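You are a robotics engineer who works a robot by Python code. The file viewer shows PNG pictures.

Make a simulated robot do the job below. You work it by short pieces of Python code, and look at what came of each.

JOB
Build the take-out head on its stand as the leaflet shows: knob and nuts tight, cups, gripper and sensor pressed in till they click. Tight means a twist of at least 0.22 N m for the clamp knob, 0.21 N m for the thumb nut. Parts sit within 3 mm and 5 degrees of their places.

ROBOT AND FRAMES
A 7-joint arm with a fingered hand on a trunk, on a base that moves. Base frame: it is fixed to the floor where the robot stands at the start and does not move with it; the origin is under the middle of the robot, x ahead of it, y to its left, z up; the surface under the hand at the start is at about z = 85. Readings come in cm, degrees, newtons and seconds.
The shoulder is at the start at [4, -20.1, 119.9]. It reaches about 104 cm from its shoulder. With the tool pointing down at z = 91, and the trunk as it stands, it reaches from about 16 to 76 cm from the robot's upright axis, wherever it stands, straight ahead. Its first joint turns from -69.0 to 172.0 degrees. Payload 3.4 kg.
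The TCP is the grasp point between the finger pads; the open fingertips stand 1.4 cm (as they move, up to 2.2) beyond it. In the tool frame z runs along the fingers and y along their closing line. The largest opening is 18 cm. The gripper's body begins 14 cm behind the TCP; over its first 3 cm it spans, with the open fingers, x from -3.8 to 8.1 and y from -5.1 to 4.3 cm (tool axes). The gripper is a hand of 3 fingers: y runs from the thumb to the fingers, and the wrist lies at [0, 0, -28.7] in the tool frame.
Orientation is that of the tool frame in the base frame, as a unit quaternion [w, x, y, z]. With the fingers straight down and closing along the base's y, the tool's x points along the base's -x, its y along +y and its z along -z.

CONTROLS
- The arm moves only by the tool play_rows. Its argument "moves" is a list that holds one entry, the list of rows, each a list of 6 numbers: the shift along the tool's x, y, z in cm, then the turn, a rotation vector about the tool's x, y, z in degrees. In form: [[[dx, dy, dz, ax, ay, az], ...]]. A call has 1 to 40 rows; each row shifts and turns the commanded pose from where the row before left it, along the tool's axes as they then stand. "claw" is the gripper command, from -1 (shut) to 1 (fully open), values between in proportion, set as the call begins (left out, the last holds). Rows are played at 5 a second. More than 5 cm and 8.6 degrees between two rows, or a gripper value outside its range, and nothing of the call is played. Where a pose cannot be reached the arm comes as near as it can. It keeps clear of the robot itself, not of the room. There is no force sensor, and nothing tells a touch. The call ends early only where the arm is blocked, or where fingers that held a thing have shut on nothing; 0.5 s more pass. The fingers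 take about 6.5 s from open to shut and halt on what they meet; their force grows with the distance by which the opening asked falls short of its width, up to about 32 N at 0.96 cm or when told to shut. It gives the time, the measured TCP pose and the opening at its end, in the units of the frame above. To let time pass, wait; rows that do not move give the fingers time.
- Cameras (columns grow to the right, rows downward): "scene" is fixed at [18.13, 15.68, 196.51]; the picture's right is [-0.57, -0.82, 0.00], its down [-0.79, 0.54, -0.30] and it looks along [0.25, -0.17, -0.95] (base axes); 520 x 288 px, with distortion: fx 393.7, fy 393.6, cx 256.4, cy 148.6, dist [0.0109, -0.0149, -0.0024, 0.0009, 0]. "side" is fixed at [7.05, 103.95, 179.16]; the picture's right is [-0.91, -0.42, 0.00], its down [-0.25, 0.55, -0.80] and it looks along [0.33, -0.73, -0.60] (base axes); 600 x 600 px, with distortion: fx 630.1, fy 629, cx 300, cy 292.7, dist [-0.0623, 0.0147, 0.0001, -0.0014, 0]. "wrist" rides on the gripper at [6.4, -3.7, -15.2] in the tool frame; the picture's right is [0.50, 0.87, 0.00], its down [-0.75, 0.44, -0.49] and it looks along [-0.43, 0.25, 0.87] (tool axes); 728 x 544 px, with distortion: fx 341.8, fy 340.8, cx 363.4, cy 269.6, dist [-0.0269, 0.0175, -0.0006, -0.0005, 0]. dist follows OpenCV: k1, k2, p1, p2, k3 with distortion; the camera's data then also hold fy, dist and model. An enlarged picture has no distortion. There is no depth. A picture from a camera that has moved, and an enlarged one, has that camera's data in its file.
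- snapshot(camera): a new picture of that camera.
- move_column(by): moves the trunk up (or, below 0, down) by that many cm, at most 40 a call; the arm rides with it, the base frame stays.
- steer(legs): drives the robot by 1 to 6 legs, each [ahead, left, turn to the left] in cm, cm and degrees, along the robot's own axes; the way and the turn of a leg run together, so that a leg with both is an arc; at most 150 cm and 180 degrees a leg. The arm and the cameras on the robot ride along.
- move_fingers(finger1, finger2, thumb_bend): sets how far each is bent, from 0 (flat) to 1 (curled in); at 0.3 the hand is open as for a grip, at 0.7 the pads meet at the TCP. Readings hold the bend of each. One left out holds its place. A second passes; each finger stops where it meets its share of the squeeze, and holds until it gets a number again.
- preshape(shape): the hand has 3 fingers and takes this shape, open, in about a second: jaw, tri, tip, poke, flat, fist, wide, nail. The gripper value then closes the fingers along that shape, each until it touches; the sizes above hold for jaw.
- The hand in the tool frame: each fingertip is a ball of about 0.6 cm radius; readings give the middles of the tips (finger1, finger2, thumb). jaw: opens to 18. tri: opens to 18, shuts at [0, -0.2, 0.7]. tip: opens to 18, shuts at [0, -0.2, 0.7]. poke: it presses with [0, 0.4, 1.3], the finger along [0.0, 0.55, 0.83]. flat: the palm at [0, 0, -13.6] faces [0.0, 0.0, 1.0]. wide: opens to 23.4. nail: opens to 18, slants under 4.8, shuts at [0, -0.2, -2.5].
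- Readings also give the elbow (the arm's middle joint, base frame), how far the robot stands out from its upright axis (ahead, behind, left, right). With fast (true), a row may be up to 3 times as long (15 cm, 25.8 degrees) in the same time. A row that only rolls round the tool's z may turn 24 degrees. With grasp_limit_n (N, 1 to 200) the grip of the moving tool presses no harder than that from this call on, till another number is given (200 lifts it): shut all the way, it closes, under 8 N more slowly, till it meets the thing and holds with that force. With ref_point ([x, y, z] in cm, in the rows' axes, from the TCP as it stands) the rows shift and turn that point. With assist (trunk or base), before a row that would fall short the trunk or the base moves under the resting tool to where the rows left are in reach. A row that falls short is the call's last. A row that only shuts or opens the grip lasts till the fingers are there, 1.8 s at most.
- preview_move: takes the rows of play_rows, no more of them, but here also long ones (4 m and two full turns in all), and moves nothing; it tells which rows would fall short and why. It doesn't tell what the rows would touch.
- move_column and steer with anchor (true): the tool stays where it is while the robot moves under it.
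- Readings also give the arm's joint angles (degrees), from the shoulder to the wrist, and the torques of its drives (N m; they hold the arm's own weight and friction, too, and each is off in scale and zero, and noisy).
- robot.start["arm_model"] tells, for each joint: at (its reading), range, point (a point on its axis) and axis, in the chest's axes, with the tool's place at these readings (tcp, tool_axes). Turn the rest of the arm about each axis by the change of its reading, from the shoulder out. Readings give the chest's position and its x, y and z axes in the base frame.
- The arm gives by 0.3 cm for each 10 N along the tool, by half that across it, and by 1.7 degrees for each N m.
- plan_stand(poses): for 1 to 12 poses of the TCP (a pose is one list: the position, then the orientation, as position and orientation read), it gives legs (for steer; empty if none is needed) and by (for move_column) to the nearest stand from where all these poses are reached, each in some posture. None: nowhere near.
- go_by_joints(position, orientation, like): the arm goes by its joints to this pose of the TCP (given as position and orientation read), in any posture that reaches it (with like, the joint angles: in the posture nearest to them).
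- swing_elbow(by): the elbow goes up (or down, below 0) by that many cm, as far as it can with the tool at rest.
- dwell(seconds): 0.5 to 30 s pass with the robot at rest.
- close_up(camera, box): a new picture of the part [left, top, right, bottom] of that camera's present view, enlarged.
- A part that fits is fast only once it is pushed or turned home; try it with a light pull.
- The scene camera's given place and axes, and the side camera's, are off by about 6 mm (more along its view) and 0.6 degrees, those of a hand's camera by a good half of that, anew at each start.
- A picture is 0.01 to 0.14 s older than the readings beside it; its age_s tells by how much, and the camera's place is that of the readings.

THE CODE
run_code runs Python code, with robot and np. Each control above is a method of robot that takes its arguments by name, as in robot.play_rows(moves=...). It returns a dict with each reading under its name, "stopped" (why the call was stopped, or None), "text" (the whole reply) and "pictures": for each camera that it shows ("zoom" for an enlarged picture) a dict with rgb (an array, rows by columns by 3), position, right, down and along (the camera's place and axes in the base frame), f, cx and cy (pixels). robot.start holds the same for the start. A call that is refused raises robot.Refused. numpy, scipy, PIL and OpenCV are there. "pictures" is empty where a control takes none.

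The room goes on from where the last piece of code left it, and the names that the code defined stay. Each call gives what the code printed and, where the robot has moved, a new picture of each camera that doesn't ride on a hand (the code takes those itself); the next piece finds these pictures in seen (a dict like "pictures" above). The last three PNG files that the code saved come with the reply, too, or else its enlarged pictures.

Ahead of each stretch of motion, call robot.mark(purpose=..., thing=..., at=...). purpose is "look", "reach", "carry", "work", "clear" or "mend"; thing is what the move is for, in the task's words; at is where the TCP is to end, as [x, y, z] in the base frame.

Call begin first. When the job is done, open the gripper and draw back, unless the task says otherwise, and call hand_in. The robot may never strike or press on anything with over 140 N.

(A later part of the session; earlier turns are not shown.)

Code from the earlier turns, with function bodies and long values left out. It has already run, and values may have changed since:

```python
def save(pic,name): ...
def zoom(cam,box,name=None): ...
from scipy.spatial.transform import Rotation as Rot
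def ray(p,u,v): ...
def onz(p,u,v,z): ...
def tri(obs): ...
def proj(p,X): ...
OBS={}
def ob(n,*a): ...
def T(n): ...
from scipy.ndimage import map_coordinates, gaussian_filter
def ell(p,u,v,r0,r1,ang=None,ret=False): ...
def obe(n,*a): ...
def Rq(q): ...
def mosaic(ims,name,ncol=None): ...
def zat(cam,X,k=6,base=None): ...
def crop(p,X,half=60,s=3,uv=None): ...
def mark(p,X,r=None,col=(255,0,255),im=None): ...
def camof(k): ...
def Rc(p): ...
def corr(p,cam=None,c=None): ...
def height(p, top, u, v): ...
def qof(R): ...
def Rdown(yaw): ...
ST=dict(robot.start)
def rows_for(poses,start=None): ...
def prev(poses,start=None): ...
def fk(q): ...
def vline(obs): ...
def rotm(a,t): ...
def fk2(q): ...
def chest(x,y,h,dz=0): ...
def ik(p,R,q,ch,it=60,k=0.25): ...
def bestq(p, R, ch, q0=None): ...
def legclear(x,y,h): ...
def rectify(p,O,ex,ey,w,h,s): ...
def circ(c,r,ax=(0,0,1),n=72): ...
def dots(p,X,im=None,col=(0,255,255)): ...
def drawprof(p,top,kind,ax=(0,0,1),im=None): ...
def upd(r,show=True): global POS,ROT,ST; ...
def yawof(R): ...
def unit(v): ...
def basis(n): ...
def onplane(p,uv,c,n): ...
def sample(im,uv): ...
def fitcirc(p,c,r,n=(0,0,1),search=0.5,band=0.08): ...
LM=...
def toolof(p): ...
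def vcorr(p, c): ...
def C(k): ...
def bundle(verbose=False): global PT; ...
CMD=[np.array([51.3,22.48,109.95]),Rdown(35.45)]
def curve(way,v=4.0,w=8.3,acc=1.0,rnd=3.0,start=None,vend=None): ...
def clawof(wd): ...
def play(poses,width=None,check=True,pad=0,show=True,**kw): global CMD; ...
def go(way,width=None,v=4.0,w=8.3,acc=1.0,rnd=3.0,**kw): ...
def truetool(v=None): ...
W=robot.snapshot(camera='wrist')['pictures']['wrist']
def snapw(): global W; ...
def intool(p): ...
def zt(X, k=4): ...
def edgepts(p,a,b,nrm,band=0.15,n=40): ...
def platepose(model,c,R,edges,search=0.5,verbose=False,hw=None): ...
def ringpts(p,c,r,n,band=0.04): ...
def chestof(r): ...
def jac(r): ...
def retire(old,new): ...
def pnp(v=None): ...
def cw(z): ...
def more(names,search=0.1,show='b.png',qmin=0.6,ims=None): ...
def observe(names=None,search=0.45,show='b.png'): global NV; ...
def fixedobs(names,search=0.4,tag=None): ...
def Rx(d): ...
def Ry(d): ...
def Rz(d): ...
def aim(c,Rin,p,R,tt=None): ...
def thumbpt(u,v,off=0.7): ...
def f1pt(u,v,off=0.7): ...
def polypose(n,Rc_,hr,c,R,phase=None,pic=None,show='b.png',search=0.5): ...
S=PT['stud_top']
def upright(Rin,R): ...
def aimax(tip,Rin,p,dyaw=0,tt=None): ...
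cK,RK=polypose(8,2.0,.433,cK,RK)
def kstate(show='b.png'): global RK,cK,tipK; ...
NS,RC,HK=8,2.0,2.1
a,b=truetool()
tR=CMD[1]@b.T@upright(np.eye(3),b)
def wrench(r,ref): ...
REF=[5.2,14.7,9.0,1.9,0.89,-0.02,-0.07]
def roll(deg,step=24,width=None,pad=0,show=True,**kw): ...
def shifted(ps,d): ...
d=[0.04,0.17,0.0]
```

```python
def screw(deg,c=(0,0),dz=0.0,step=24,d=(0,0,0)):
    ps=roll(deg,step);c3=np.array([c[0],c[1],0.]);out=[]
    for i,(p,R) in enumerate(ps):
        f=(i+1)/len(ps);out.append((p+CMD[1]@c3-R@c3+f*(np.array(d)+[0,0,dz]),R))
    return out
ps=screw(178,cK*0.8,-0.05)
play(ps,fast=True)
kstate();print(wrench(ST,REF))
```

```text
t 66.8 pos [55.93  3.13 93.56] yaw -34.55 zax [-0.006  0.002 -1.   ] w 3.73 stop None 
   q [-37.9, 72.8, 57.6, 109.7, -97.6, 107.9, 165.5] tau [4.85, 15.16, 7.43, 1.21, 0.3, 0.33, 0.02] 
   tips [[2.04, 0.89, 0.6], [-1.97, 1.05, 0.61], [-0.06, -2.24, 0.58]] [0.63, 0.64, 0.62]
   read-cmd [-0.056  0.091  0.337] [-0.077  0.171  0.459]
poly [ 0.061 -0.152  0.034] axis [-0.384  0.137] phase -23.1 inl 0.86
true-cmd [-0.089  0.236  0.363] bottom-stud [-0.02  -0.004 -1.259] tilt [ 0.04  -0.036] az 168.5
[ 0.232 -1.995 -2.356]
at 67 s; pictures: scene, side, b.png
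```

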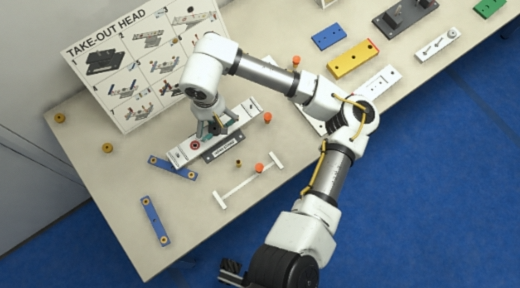

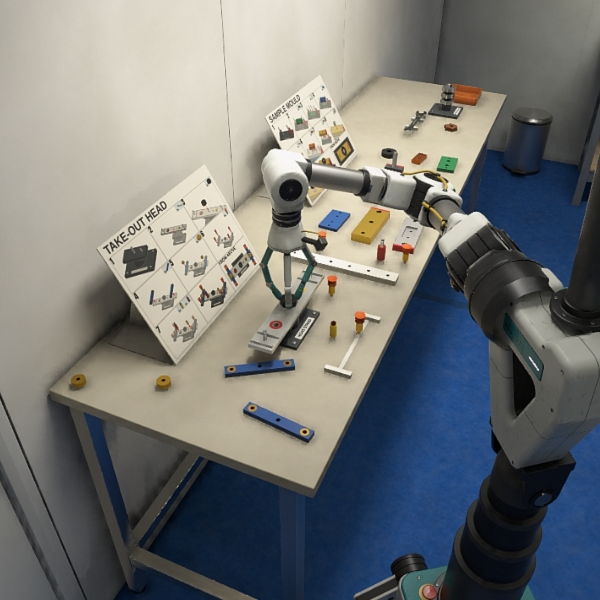

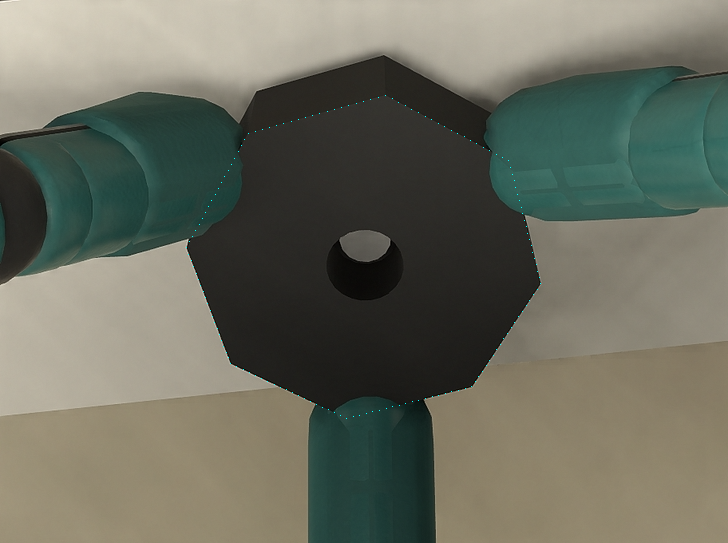

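```python
def studdepth(r=0.298):
    z=zt(cK,6);im=gaussian_filter(z['rgb'].astype(float),(0.7,0.7,0));best=[]
    v=unit((z['position']-cK)*[1,1,0])
    for h in np.arange(-0.6,1.3,0.005):
        c=cK+[0,0,h];X=circ(c,r);X=X[(X-c)@v<-0.12]
        best.append((np.mean((sample(im,proj(z,c+(X-c)*0.95))-sample(im,proj(z,c+(X-c)*1.05))).sum(1)),h))
    return round(max(best)[1],3)
print('stud below top',studdepth())
def rewind(deg,width,top=0.03):
    a,b=truetool();d=b@np.array([cK[0],cK[1],0]);d[2]=0
    play([(CMD[0].copy(),CMD[1].copy())]+screw(-deg,d=d+[0,0,top]),width,fast=True)
rewind(315,5.3,0.18)
RK=Rz(315)@RK@Rz(-315);kstate();print('stud below top',studdepth())
```

```text
stud below top 0.74
t 71.5 pos [55.79  2.95 93.57] yaw -79.70 zax [-0.007  0.001 -1.   ] w 5.29 stop None 
   q [-47.1, 74.1, 64.3, 109.9, -95.4, 105.0, -148.8] tau [5.15, 13.54, 9.03, 1.83, 0.87, 0.11, -0.11] 
   tips [[2.88, 1.69, 0.71], [-2.71, 1.76, 0.75], [-0.01, -3.28, 0.66]] [0.58, 0.58, 0.58]
   read-cmd [-0.059  0.002  0.167] [-0.135  0.254  0.31 ]
poly [0.057 0.032 0.024] axis [-0.243  0.4  ] phase -23.4 inl 0.93
true-cmd [-0.085  0.209  0.126] bottom-stud [ 0.006  0.027 -1.307] tilt [ 0.05 -0.14] az 123.5
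stud below top 0.735
at 71 s; pictures: scene, side, b.png
```

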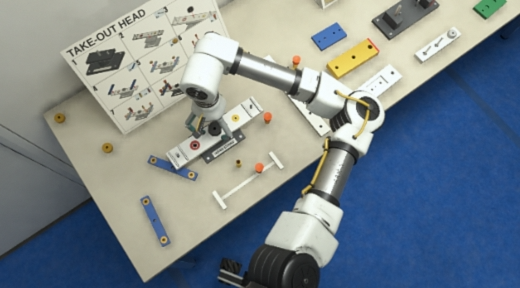

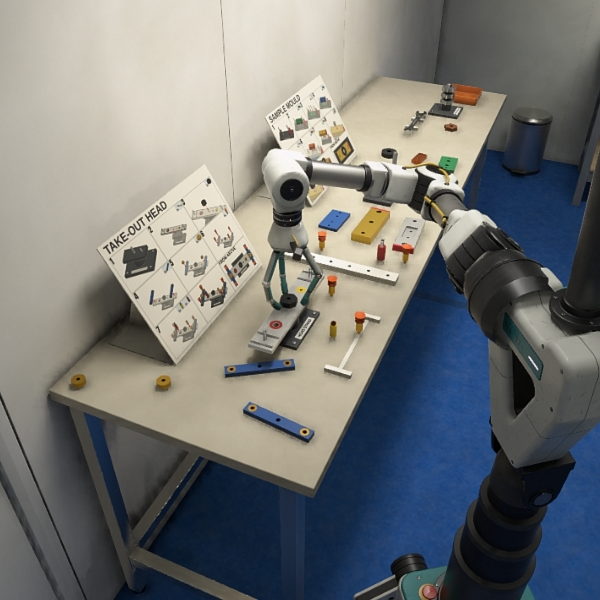

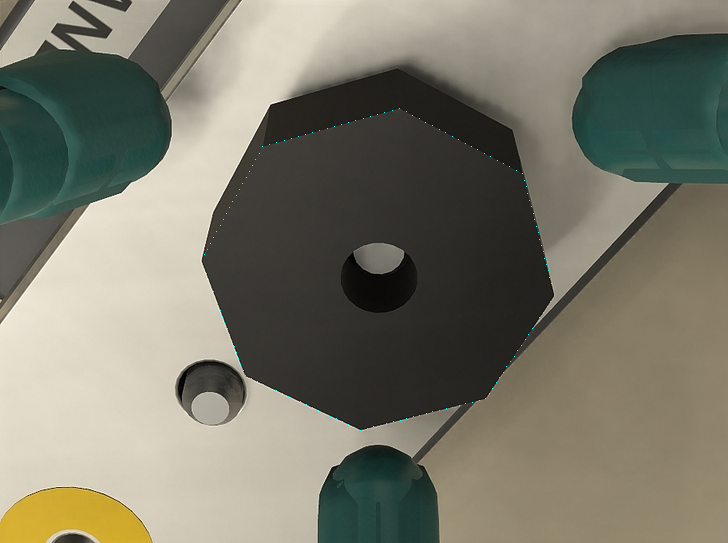

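```python
HOLD=lambda:[(CMD[0].copy(),CMD[1].copy())]
play(HOLD()+screw(315,dz=-0.2),0,fast=True)
kstate();print(wrench(ST,REF),'stud below top',studdepth())
```

```text
t 76.2 pos [55.7   2.93 93.5 ] yaw -34.81 zax [-0.003  0.009 -1.   ] w 3.54 stop None 
   q [-39.0, 72.3, 58.7, 110.4, -97.6, 107.7, 165.7] tau [5.48, 14.62, 8.76, 2.82, 1.28, 0.55, -0.08] 
   tips [[1.86, 1.08, 0.56], [-1.8, 1.19, 0.59], [-0.02, -2.02, 0.6]] [0.63, 0.63, 0.62]
   read-cmd [-0.149 -0.018  0.297] [0.36  0.033 0.205]
poly [ 0.037  0.032 -0.072] axis [-0.384 -0.213] phase -23.5 inl 0.91
true-cmd [-0.079  0.191  0.169] bottom-stud [-0.02  -0.003 -1.367] tilt [ 0.059 -0.078] az 168.8
[-2.198 -0.438  1.314] stud below top 0.64
at 76 s; pictures: scene, side, b.png
```

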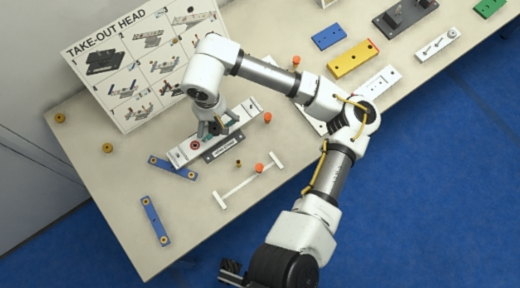

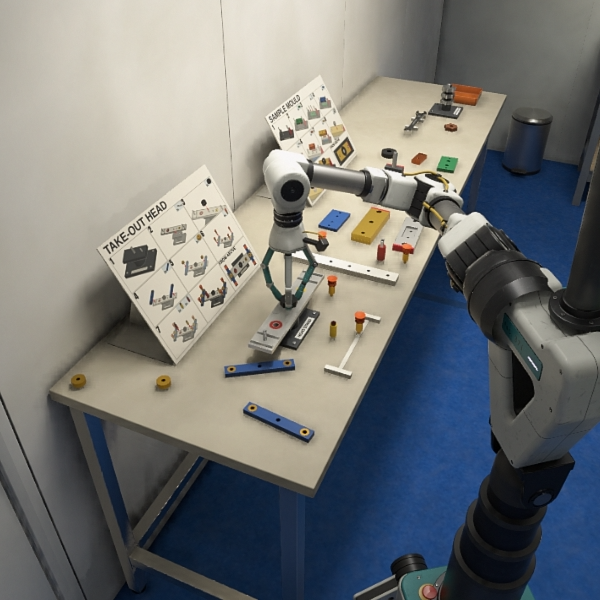

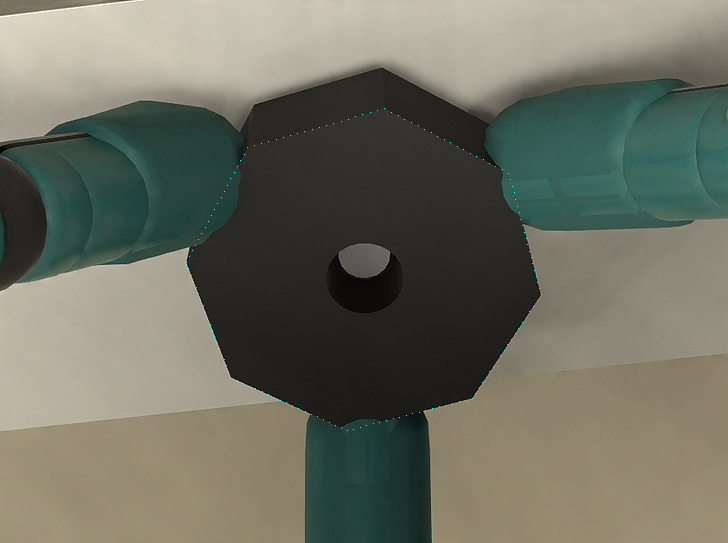

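```python
rewind(315,5.3,0.05)
play(HOLD()+screw(190,dz=-0.14),0,fast=True)
kstate();print(wrench(ST,REF),'stud below top',studdepth())
ph=lambda:np.degrees(np.arctan2(RK[1,0],RK[0,0]))
if ST['joint torques'][6]<0.08 and abs(ph()+23.5)<2:
    play(screw(125,dz=-0.045),fast=True)
    kstate();print(wrench(ST,REF),'stud below top',studdepth())
```

```text
t 80.8 pos [55.91  3.04 93.41] yaw -79.77 zax [-0.006  0.002 -1.   ] w 5.37 stop None 
   q [-46.3, 73.9, 63.6, 110.1, -95.7, 105.1, -148.7] tau [5.26, 13.49, 8.45, 1.86, 0.89, -0.03, -0.07] 
   tips [[2.74, 1.64, 0.74], [-2.75, 1.62, 0.67], [0.02, -3.35, 0.65]] [0.58, 0.58, 0.58]
   read-cmd [0.072 0.044 0.157] [-0.047  0.18   0.237]
t 84.7 pos [55.78  3.05 93.28] yaw 90.16 zax [-0.004  0.004 -1.   ] w 3.59 stop None 
   q [-41.4, 72.9, 60.1, 110.1, -97.0, 106.6, 40.9] tau [5.28, 14.61, 8.96, 1.38, 0.41, 0.69, -0.04] 
   tips [[1.88, 1.14, 0.58], [-1.89, 1.2, 0.58], [0.04, -2.04, 0.56]] [0.63, 0.63, 0.62]
   read-cmd [-0.058  0.054  0.167] [0.063 0.086 0.171]
poly [ 0.01  -0.012 -0.062] axis [ 0.028 -0.152] phase -23.5 inl 0.88
true-cmd [-0.044  0.202  0.152] bottom-stud [ 0.023  0.008 -1.485] tilt [-0.042  0.184] az -66.4
[-0.43  -3.217  1.067] stud below top 0.58
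t 86.7 pos [55.74  3.03 93.19] yaw -34.80 zax [-0.004  0.008 -1.   ] w 3.67 stop None 
   q [-38.5, 72.2, 58.1, 110.3, -97.7, 107.7, 165.7] tau [5.84, 14.73, 8.3, 2.65, 1.23, 0.78, 0.04] 
   tips [[1.94, 1.02, 0.55], [-1.92, 1.15, 0.61], [0.04, -2.04, 0.56]] [0.63, 0.63, 0.62]
   read-cmd [-0.098  0.034  0.122] [0.251 0.068 0.205]
poly [ 0.026 -0.015 -0.088] axis [-0.5   -0.254] phase -23.6 inl 0.89
true-cmd [-0.049  0.188  0.178] bottom-stud [-0.021 -0.005 -1.478] tilt [ 0.04  -0.122] az 168.7
[-2.609 -1.113  1.364] stud below top 0.535
at 87 s; pictures: scene, side, b.png
```

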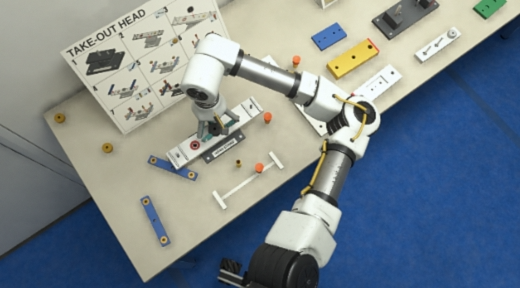

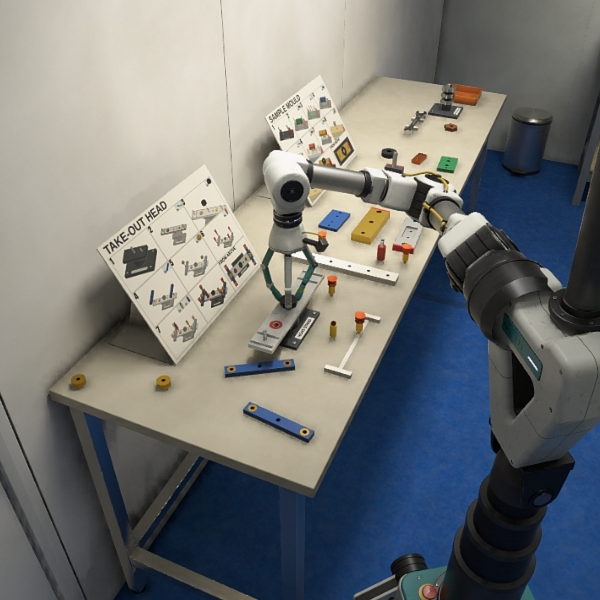

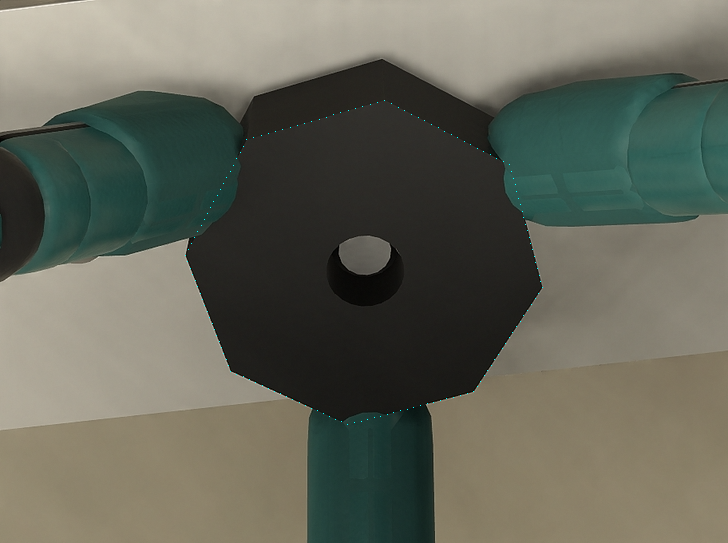

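```python
rewind(315,5.3,0.05)
def quick():
    global cK,RK
    snapw();cK,RK=polypose(NS,RC,.433,cK,RK);print('  J7',ST['joint angles'][6],'tau7',ST['joint torques'][6],'tips az',[round(float(np.degrees(np.arctan2(t[1],t[0]))),1) for t in ST['fingertips']],'depth',studdepth())
play(HOLD()+screw(75,dz=-0.1),0,fast=True,show=False);quick();ph0=ph()
while ST['joint torques'][6]<0.1 and abs(ph()-ph0)<1.5 and ST['joint angles'][6]<135:
    play(screw(26,dz=-0.009),fast=True,show=False);quick()
```

```text
t 91.3 pos [55.75  3.09 93.33] yaw -80.02 zax [-0.007  0.001 -1.   ] w 5.41 stop None 
   q [-47.3, 74.0, 64.1, 110.0, -95.6, 104.6, -148.7] tau [5.39, 13.49, 8.25, 1.79, 0.83, 0.1, -0.05] 
   tips [[2.84, 1.61, 0.72], [-2.93, 1.76, 0.73], [-0.05, -3.19, 0.72]] [0.59, 0.58, 0.58]
   read-cmd [-0.057  0.091  0.212] [-0.135  0.254 -0.012]
poly [ 0.093 -0.018 -0.152] axis [-0.187  0.075] phase -24.5 inl 0.93
  J7 -74.0 tau7 -0.06 tips az [29.8, 147.6, -90.8] depth 0.5
poly [ 0.05  -0.052 -0.165] axis [0.081 0.093] phase -23.5 inl 0.9
  J7 -48.0 tau7 -0.04 tips az [31.1, 151.4, -89.5] depth 0.5
poly [ 0.044 -0.043 -0.153] axis [0.26  0.165] phase -23.7 inl 0.88
  J7 -22.0 tau7 -0.02 tips az [31.1, 151.4, -89.4] depth 0.49
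poly [ 0.045 -0.058 -0.149] axis [-0.001  0.169] phase -24.1 inl 0.89
  J7 3.7 tau7 0.01 tips az [31.1, 151.4, -90.8] depth 0.48
poly [ 0.083 -0.021 -0.151] axis [ 0.018 -0.164] phase -27.0 inl 0.92
  J7 29.6 tau7 0.17 tips az [28.0, 146.3, -88.6] depth 0.475
at 99 s; pictures: scene, side, b.png
```

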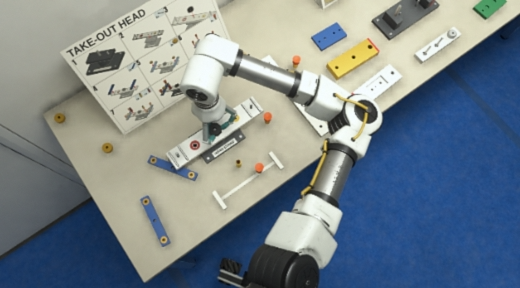

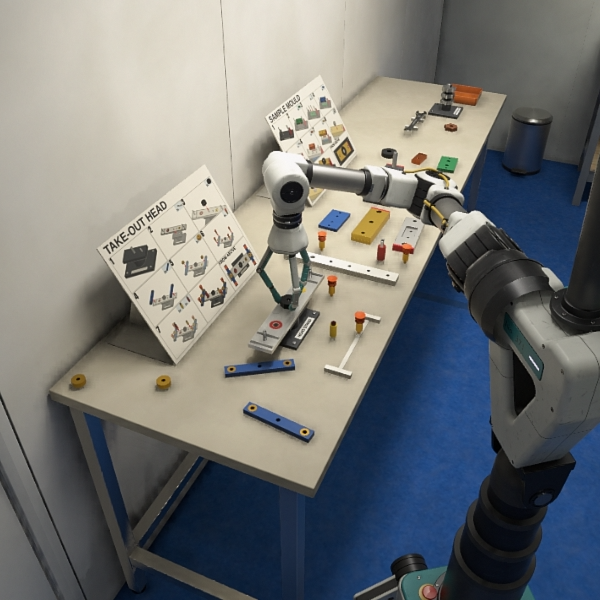

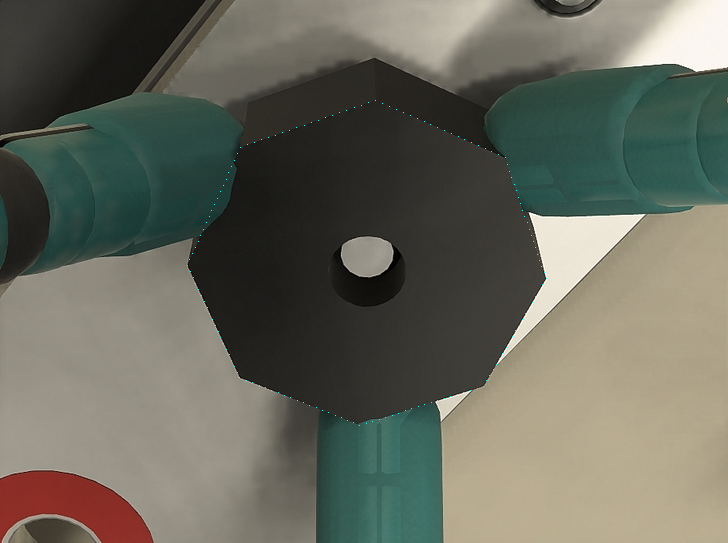

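```python
for i in range(4):
    play(screw(9),fast=True,show=False);quick()
    if ST['joint torques'][6]>=0.29: break
```

```text
poly [ 0.14  -0.052 -0.148] axis [ 0.04  -0.186] phase -29.4 inl 0.95
  J7 38.4 tau7 0.17 tips az [22.6, 144.8, -89.2] depth 0.475
poly [ 0.131 -0.036 -0.145] axis [ 0.184 -0.192] phase -29.7 inl 0.91
  J7 47.0 tau7 0.32 tips az [25.5, 144.8, -89.2] depth 0.48
at 100 s; pictures: scene, side, b.png
```

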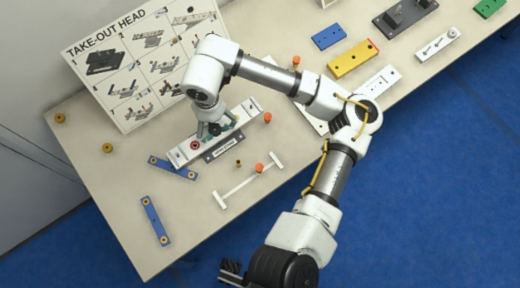

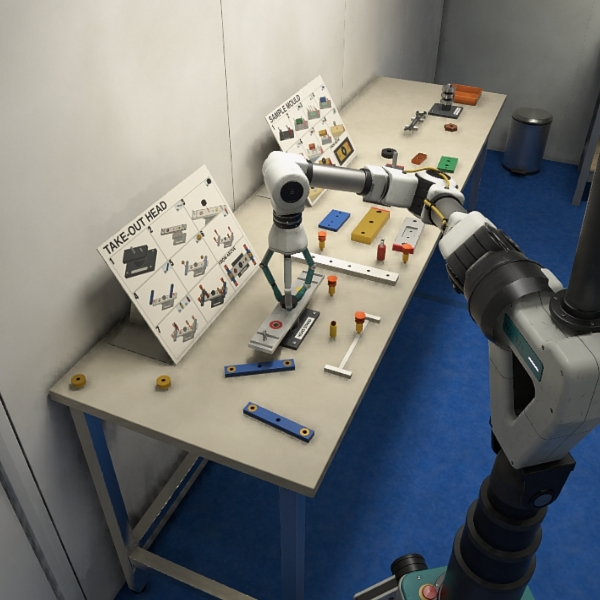

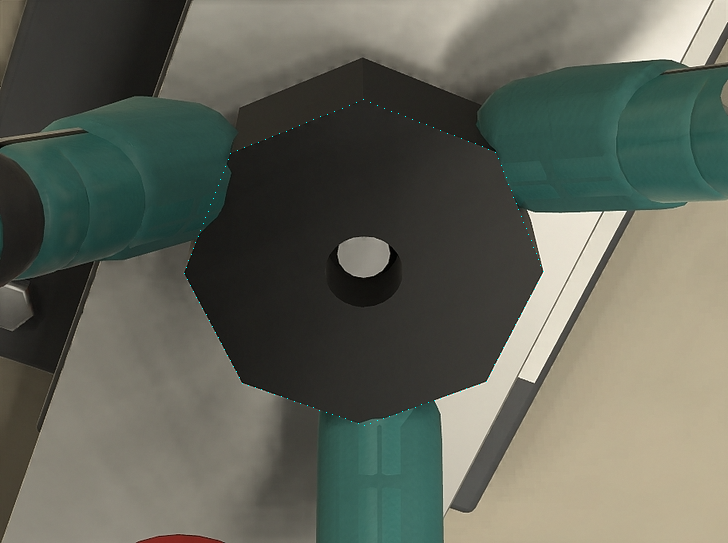

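```python
play(screw(8),fast=True,show=False);quick()
r=robot.snapshot(camera='side');print(r.keys(),r['text'][:200])
for n in ['sRed','sYel','studL','studR']: retire(n,n+'2')
observe();fixedobs(['sRed2','sYel2'],0.2)
```

```text
poly [ 0.134 -0.044 -0.151] axis [-0.053 -0.079] phase -30.4 inl 0.92
  J7 55.1 tau7 0.41 tips az [27.3, 144.8, -89.2] depth 0.47
dict_keys(['stopped', 'text', 'taken', 'pictures']) taken
  a1A3 [-0.065 -0.018  0.   ] 0.908 0.68
  a1B3 [-0.052 -0.012  0.   ] 0.907 0.99
  a2A3 [-0.056  0.01   0.   ] 0.911 0.92
  a2M3 [-0.064  0.009  0.   ] 0.461 1.0
  a2B3 [-0.069  0.014  0.   ] 0.915 0.72
  cupD [-0.123 -0.011  0.   ] 1.256 0.96
  sRed2 [-0.061 -0.047  0.   ] 1.457 0.75
  sYel2 [-0.103 -0.044  0.   ] 1.15 1.0
  stud_top [0.003 0.006 0.   ] 0.295 0.71
  pin_top [-0.014 -0.009  0.   ] 0.251 1.0
  studL2 [ 0.024 -0.051  0.   ] 0.298 0.78
pnp (array([ 0.072,  0.035, -0.039,  0.036, -0.01 ,  0.057]), [('stud_top', 1.3), ('pin_top', 1.4), ('cupD', 0.3), ('a1B3', 0.0), ('a2B3', 0.2), ('a1A3', 0.8), ('a2A3', 0.3), ('a2M3', 0.2)])
true-cmd [-0.023  0.324  0.069] [-0.025 -0.007  1.003]
sRed2 side [ 0.014 -0.     0.   ] 1.454 0.93 True
sRed2 scene [0.021 0.006 0.   ] 1.441 0.9 True
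sYel2 side [-0.052 -0.006  0.   ] 1.183 0.46 False
sYel2 scene [-0.011  0.001  0.   ] 1.149 0.56 True
at 101 s; pictures: scene, side, b.png
```

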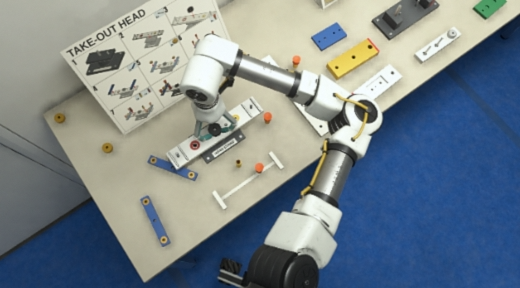

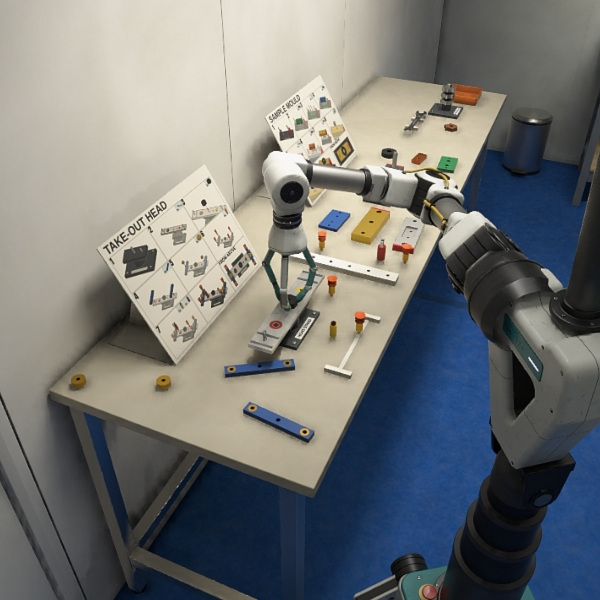

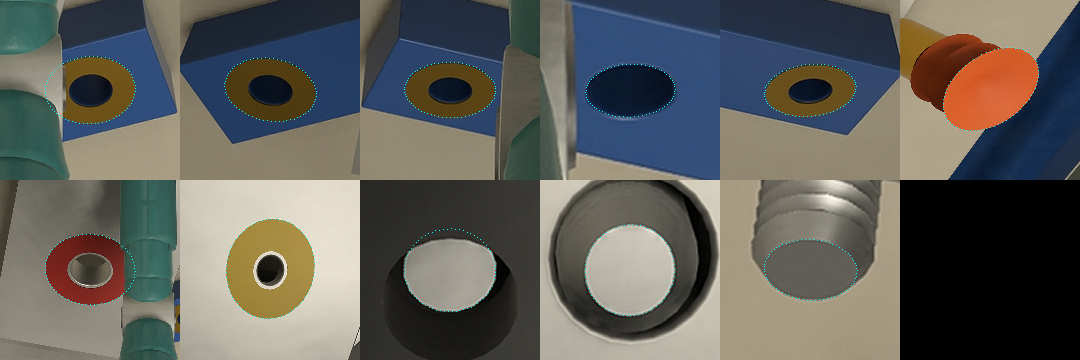

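```python
LM.pop('stud_top')
robot.mark(purpose='clear',thing='clamp knob',at=list(map(float,CMD[0]+[0,0,4])))
play(HOLD(),5.4,show=False)
A2=(PT['a2A3']+PT['a2B3'])/2;d=PT['a2A3']-PT['a2B3'];y2=np.degrees(np.arctan2(d[1],d[0]))+180;R2=Rdown(y2)
G2=A2+R2[:,1]*0.58+[0,0,0.18];print(A2,y2)
robot.mark(purpose='reach',thing='cross arm',at=list(map(float,G2)))
go([(CMD[0]+[0,0,4.5],Rdown(82)),(np.array([48,20,97.5]),Rdown(140)),(G2+[0,0,7],R2),(G2+[0,-0.1,2.8],R2)],v=3.5,acc=0.9,rnd=2.5)
observe();save(W,'a.png')
```

```text
[44.917 30.771 86.366] 174.19838131879615
t 106.3 pos [44.63 30.13 89.59] yaw 174.38 zax [-0.002  0.    -1.   ] w 5.26 stop None 
   q [-49.4, 121.4, 43.1, 122.6, -81.8, 68.7, 6.2] tau [14.7, 7.81, 7.44, 0.02, 0.82, -0.05, -0.09] 
   tips [[2.88, 1.6, 0.74], [-2.9, 1.66, 0.69], [-0.02, -3.23, 0.81]] [0.58, 0.58, 0.59]
   read-cmd [-0.228  0.036  0.244] [0.006 0.114 0.186]
  a1A3 [-0.014  0.01   0.   ] 0.899 0.76
  a1M3 [-0.181  0.019  0.   ] 0.475 0.78
  a2A3 [-0.004 -0.008  0.   ] 0.898 1.0
  a2M3 [0.006 0.026 0.   ] 0.493 0.93
  a2B3 [ 0.004 -0.004  0.   ] 0.898 1.0
pnp (array([ 0.004, -0.002,  0.014,  0.004, -0.001,  0.04 ]), [('a2B3', 1.0), ('a1A3', 0.1), ('a2A3', 0.8), ('a2M3', 2.3)])
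true-cmd [-0.177  0.093  0.272] [-0.02   0.021  0.134]
at 106 s; pictures: scene, side, b.png, a.png
```

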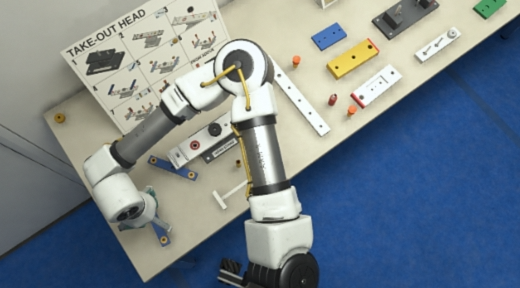

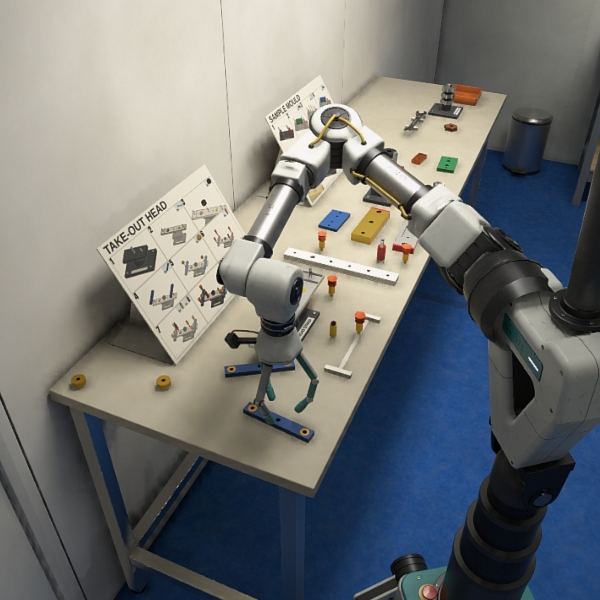

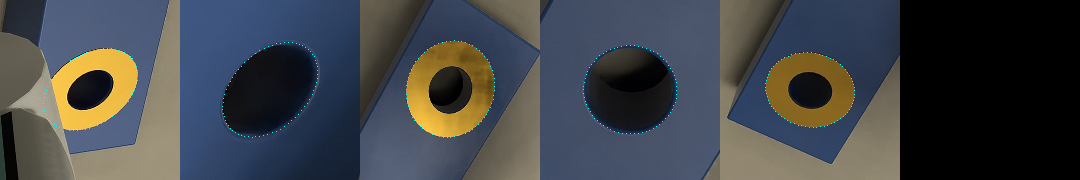

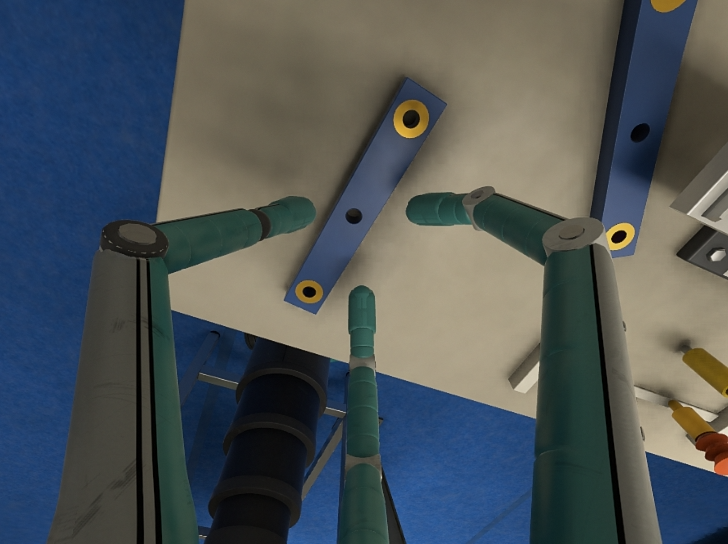

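```python
AMD={'A':(np.array([6.0,0,0]),0.9),'B':(np.array([-6.0,0,0]),0.9),'M':(np.zeros(3),0.475)}
AE=[(2.5,7,1.16),(2.5,7,-1.16),(-7,-3,1.16),(-7,-2,-1.16)]
tp,tR=aim(np.array([0,-0.58,0.36]),np.eye(3),A2,R2)
go([(tp+[0,0,1.5],tR),(tp,tR)],v=1.2,acc=0.4,rnd=0.7)
cA,RA=platepose(AMD,np.array([0,-0.58,0.36]),np.eye(3),AE,0.4);observe(show=None);a,b=truetool();RAflat=(b.T@R2);print('map',b.T@(A2-a),np.degrees(Rot.from_matrix(RAflat).as_rotvec()))
play(HOLD(),2.6,pad=1)
cA,RA=platepose(AMD,cA,RA,AE,0.5);save(W,'a.png');save(zt([0,0,0],3),'b.png')
```

```text
t 107.7 pos [44.85 30.09 86.6 ] yaw 174.38 zax [-0.002  0.    -1.   ] w 5.26 stop None 
   q [-50.0, 124.1, 38.2, 121.9, -83.4, 63.0, 6.8] tau [15.19, 6.47, 7.4, 0.64, 0.62, -0.08, -0.05] 
   tips [[2.88, 1.6, 0.74], [-2.9, 1.66, 0.69], [-0.02, -3.23, 0.81]] [0.58, 0.58, 0.59]
   read-cmd [-0.185 -0.011  0.147] [-0.014  0.136  0.32 ]
in tool [ 0.027 -0.575  0.346] [ 0.067 -0.198  0.147] res 0.0032 dw 0.017
  a1A3 [0.099 0.023 0.   ] 0.895 1.0
  a1M3 [-0.089  0.014  0.   ] 0.473 0.67
  a2A3 [ 0.099 -0.062  0.   ] 0.894 1.0
  a2M3 [ 0.139 -0.032  0.   ] 0.489 0.83
  a2B3 [ 0.18  -0.069  0.   ] 0.892 1.0
pnp (array([-0.074,  0.087,  0.168,  0.045, -0.322,  0.147]), [('a1M3', 14.7), ('a2B3', 1.4), ('a1A3', 11.4), ('a2A3', 2.3), ('a2M3', 3.4)])
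true-cmd [-0.183  0.104  0.308] [-0.028 -0.382  0.396]
map [ 0.007 -0.569  0.396] [-0.034 -0.402  0.262]
t 109.4 pos [44.84 30.08 86.59] yaw 174.38 zax [-0.002  0.    -1.   ] w 2.6 stop None 
   q [-50.0, 124.0, 38.2, 121.9, -83.5, 63.0, 6.8] tau [16.73, 6.46, 7.6, 0.87, 0.86, 0.08, -0.08] 
   tips [[0.64, 0.95, 0.42], [-0.44, 1.05, 0.43], [0.03, -2.14, 0.69]] [0.69, 0.69, 0.63]
   read-cmd [-0.195 -0.021  0.137] [-0.014  0.136  0.32 ]
in tool [ 0.046 -0.61   0.272] [-3.261 -0.303 -0.433] res 0.004 dw 0.025
at 109 s; pictures: scene, side, a.png, b.png
```

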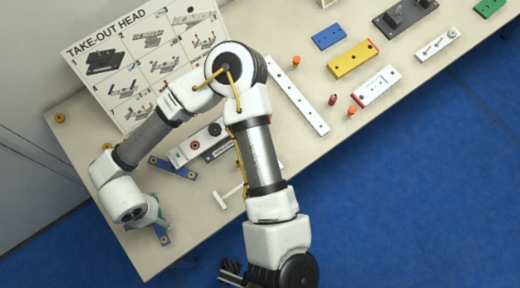

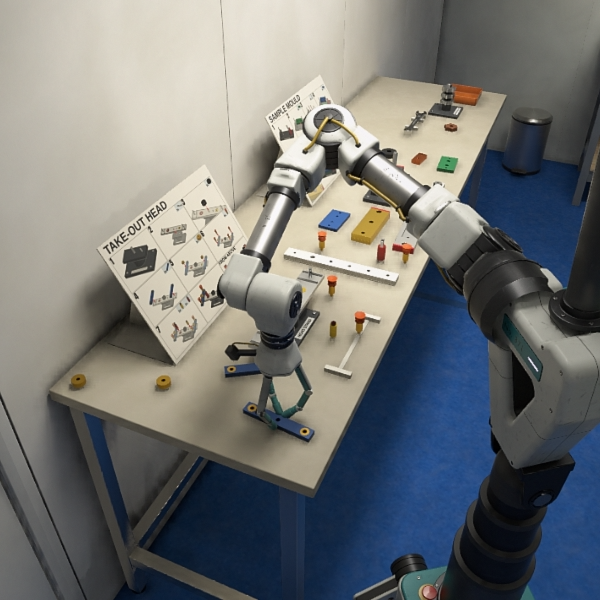

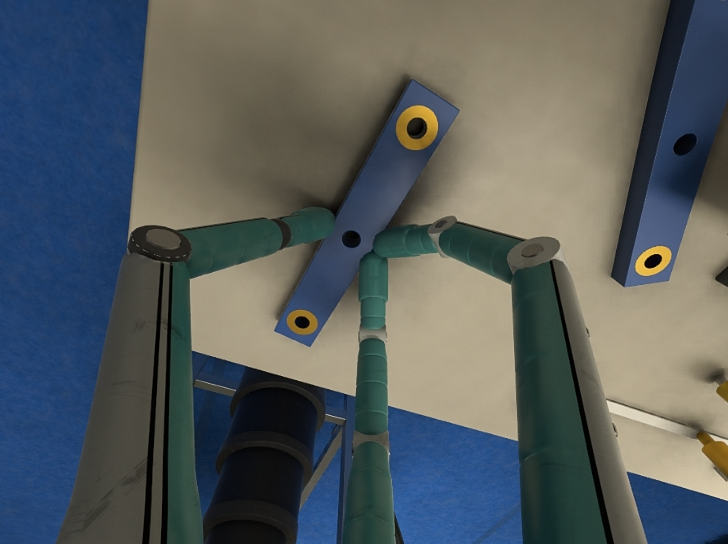

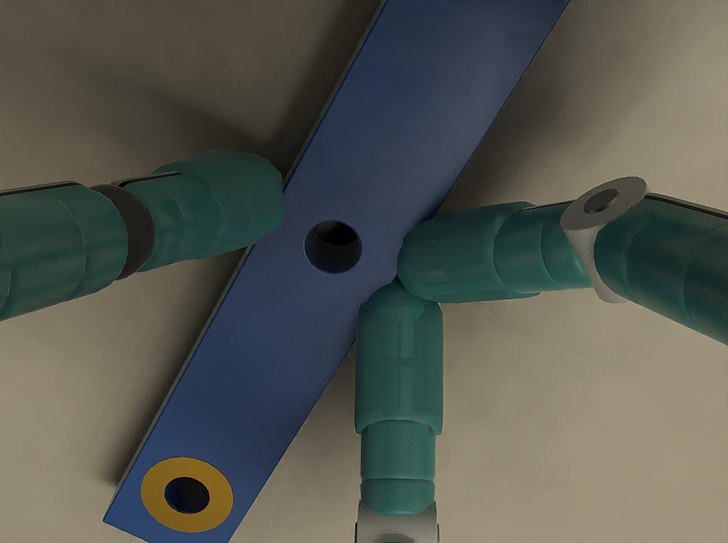

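```python
for n in ['a2A3','a2B3','a2M3','a1M3']: LM.pop(n)
for n in ['a1M3','a2M3','a1M','a1B','a1A2','a2A2','a2M2','a2B2']: OBS.pop(n,None)
robot.mark(purpose='carry',thing='cross arm',at=[56.1,-9.9,92.7])
go([(CMD[0]+[0,0,2.5],CMD[1])],v=1.2,acc=0.4)
cA,RA=platepose(AMD,cA,RA,AE,0.5);save(W,'a.png')
```

```text
t 110.8 pos [44.73 30.14 89.08] yaw 174.38 zax [-0.002  0.    -1.   ] w 2.75 stop None 
   q [-46.9, 123.4, 38.7, 122.5, -80.9, 65.5, 5.8] tau [16.28, 7.85, 8.25, -0.4, 0.88, 0.13, -0.09] 
   tips [[1.02, 1.08, 0.54], [-0.78, 1.0, 0.51], [0.03, -2.14, 0.69]] [0.67, 0.68, 0.63]
   read-cmd [-0.305  0.039  0.127] [-0.014  0.136  0.32 ]
B [-6.099 -0.715  0.247] 0.918 0.4
in tool [ 0.015 -0.593  0.392] [-0.193 -2.868  1.421] res 0.0021 dw 0.02
at 111 s; pictures: scene, side, a.png
```

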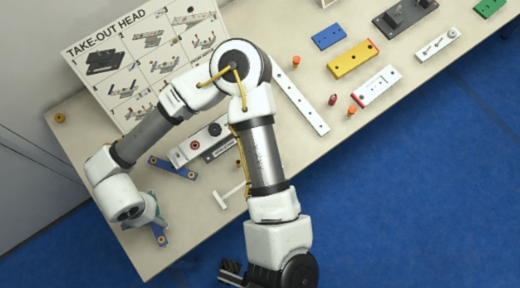

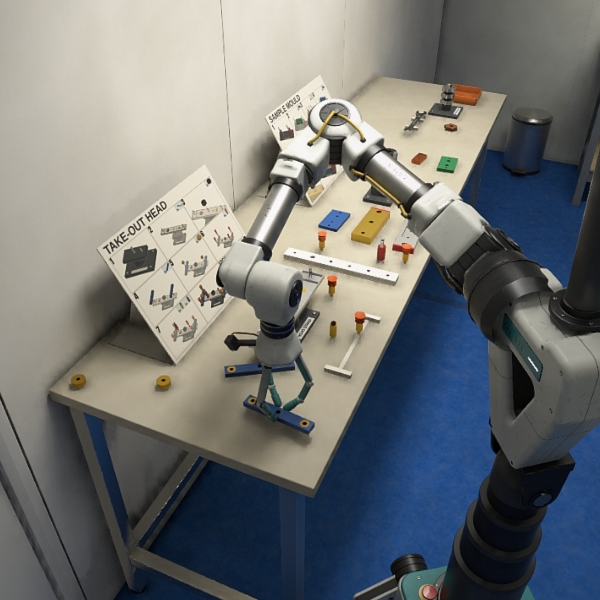

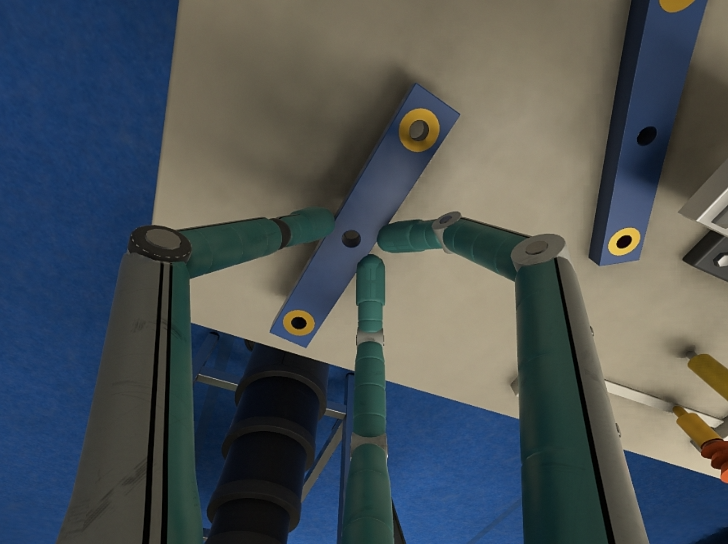

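```python
play(HOLD(),2.0,pad=1)
cA,RA=platepose(AMD,cA,RA,AE,0.5);save(zt([0,0,0],3),'b.png')
```

```text
t 112.1 pos [44.72 30.14 89.07] yaw 174.38 zax [-0.002  0.    -1.   ] w 2.49 stop None 
   q [-46.9, 123.4, 38.7, 122.5, -80.9, 65.5, 5.8] tau [15.26, 7.26, 7.5, 0.38, 0.81, 0.07, -0.06] 
   tips [[0.51, 1.2, 0.4], [-0.35, 1.21, 0.35], [0.07, -1.77, 0.61]] [0.69, 0.7, 0.63]
   read-cmd [-0.315  0.039  0.117] [-0.014  0.136  0.32 ]
B [-6.378 -0.639  0.072] 0.926 0.24
M [ 0.145 -0.325  0.398] 0.46 0.42
in tool [ 0.086 -0.293  0.54 ] [11.821 -2.581 -2.088] res 0.0023 dw 0.002
at 112 s; pictures: scene, side, b.png
```

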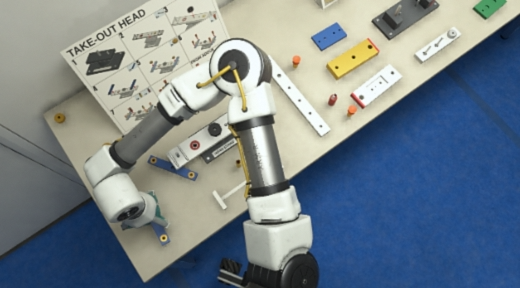

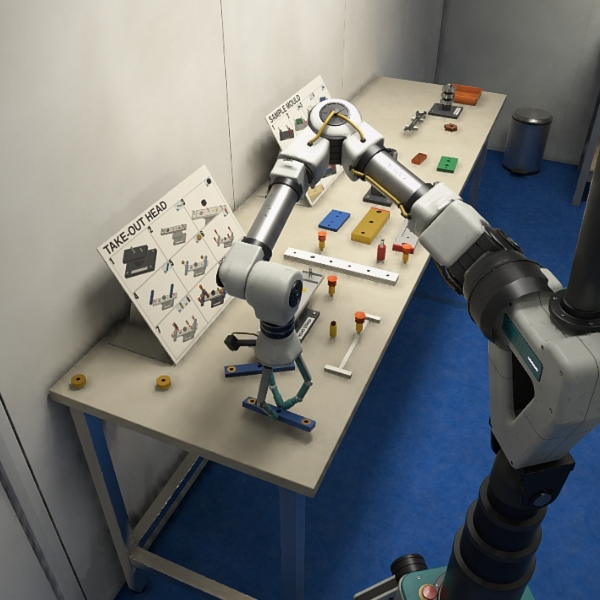

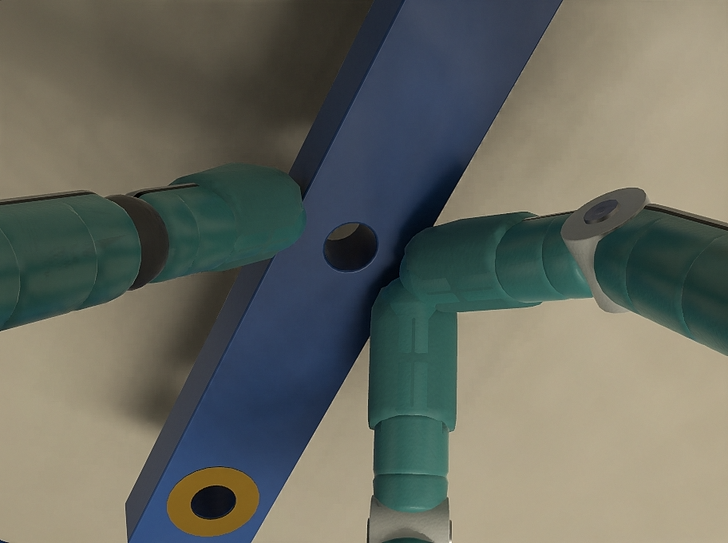

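```python
robot.mark(purpose='mend',thing='cross arm',at=list(map(float,CMD[0]+[0,0,-2.7])))
go([(CMD[0]+[0,0,-2.25],CMD[1])],v=1.0,acc=0.4,show=False)
play(HOLD()+[(CMD[0]+[0,0,-0.2],CMD[1]),(CMD[0]+[0,0,-0.42],CMD[1])],4.8)
cA,RA=platepose(AMD,np.array([0.05,-0.6,0.2]),np.eye(3),AE,0.7);save(W,'a.png')
```

```text
t 115.6 pos [44.92 30.08 86.49] yaw 174.38 zax [-0.002  0.    -1.   ] w 4.91 stop None 
   q [-49.9, 124.5, 37.5, 121.6, -83.3, 62.3, 6.6] tau [15.89, 7.87, 6.92, -0.18, 0.62, -0.03, -0.05] 
   tips [[2.57, 1.59, 0.69], [-2.65, 1.5, 0.7], [-0.08, -3.05, 0.58]] [0.59, 0.59, 0.59]
   read-cmd [-0.115 -0.021  0.207] [-0.014  0.136  0.32 ]
in tool [ 0.037 -0.561  0.139] [ 0.149 -0.164 -1.365] res 0.0033 dw 0.017
at 116 s; pictures: scene, side, a.png
```

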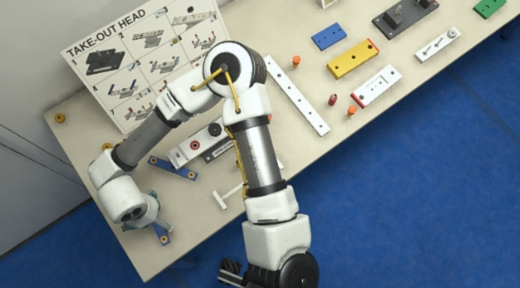

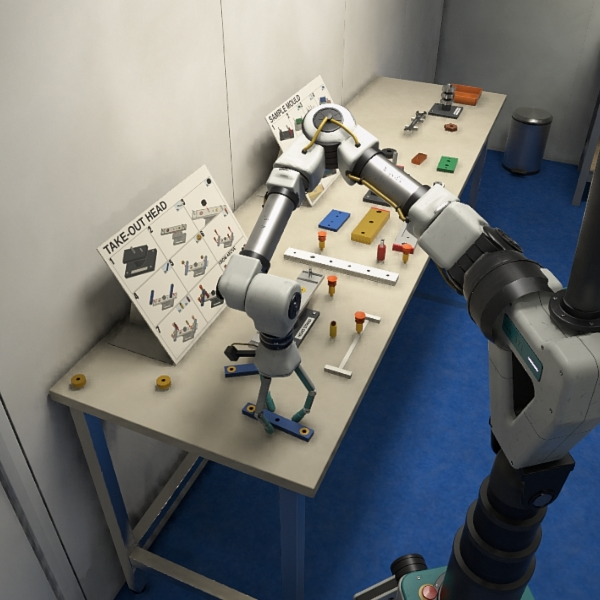

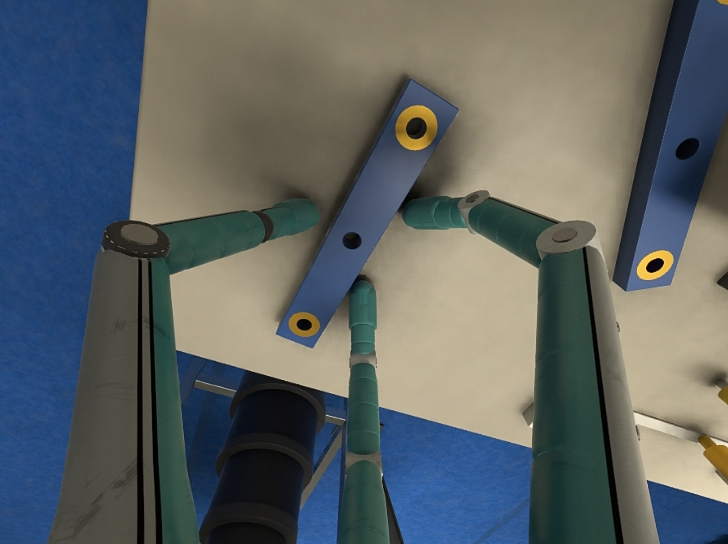

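```python
def closesink(dz=0.2,dy=0.0):
    f=np.array([0.02,0.05,0.1,0.25,0.4,0.55,0.7,0.85,0.95,1.0])
    play([(CMD[0]+CMD[1]@[0,dy*x,dz*x],CMD[1]) for x in f],0)
closesink()
cA,RA=platepose(AMD,np.array([0.05,ST['fingertips'][2][1]+1.45,0.0]),np.eye(3),AE,0.6);save(zt([0,0,0],3),'b.png')
```

```text
t 119.4 pos [45.06 30.11 86.33] yaw 174.38 zax [-0.002  0.    -1.   ] w 2.66 stop None 
   q [-50.0, 124.6, 37.4, 121.6, -83.5, 62.1, 6.7] tau [15.52, 6.3, 6.75, 0.27, 0.39, -0.02, 0.02] 
   tips [[0.56, 0.79, 0.39], [-0.08, 0.89, 0.52], [-0.03, -2.26, 0.55]] [0.7, 0.71, 0.61]
   read-cmd [0.024 0.009 0.247] [-0.014  0.136  0.32 ]
in tool [ 0.223 -0.73  -0.039] [-0.117 -0.2   -4.914] res 0.0038 dw 0.022
at 119 s; pictures: scene, side, b.png
```

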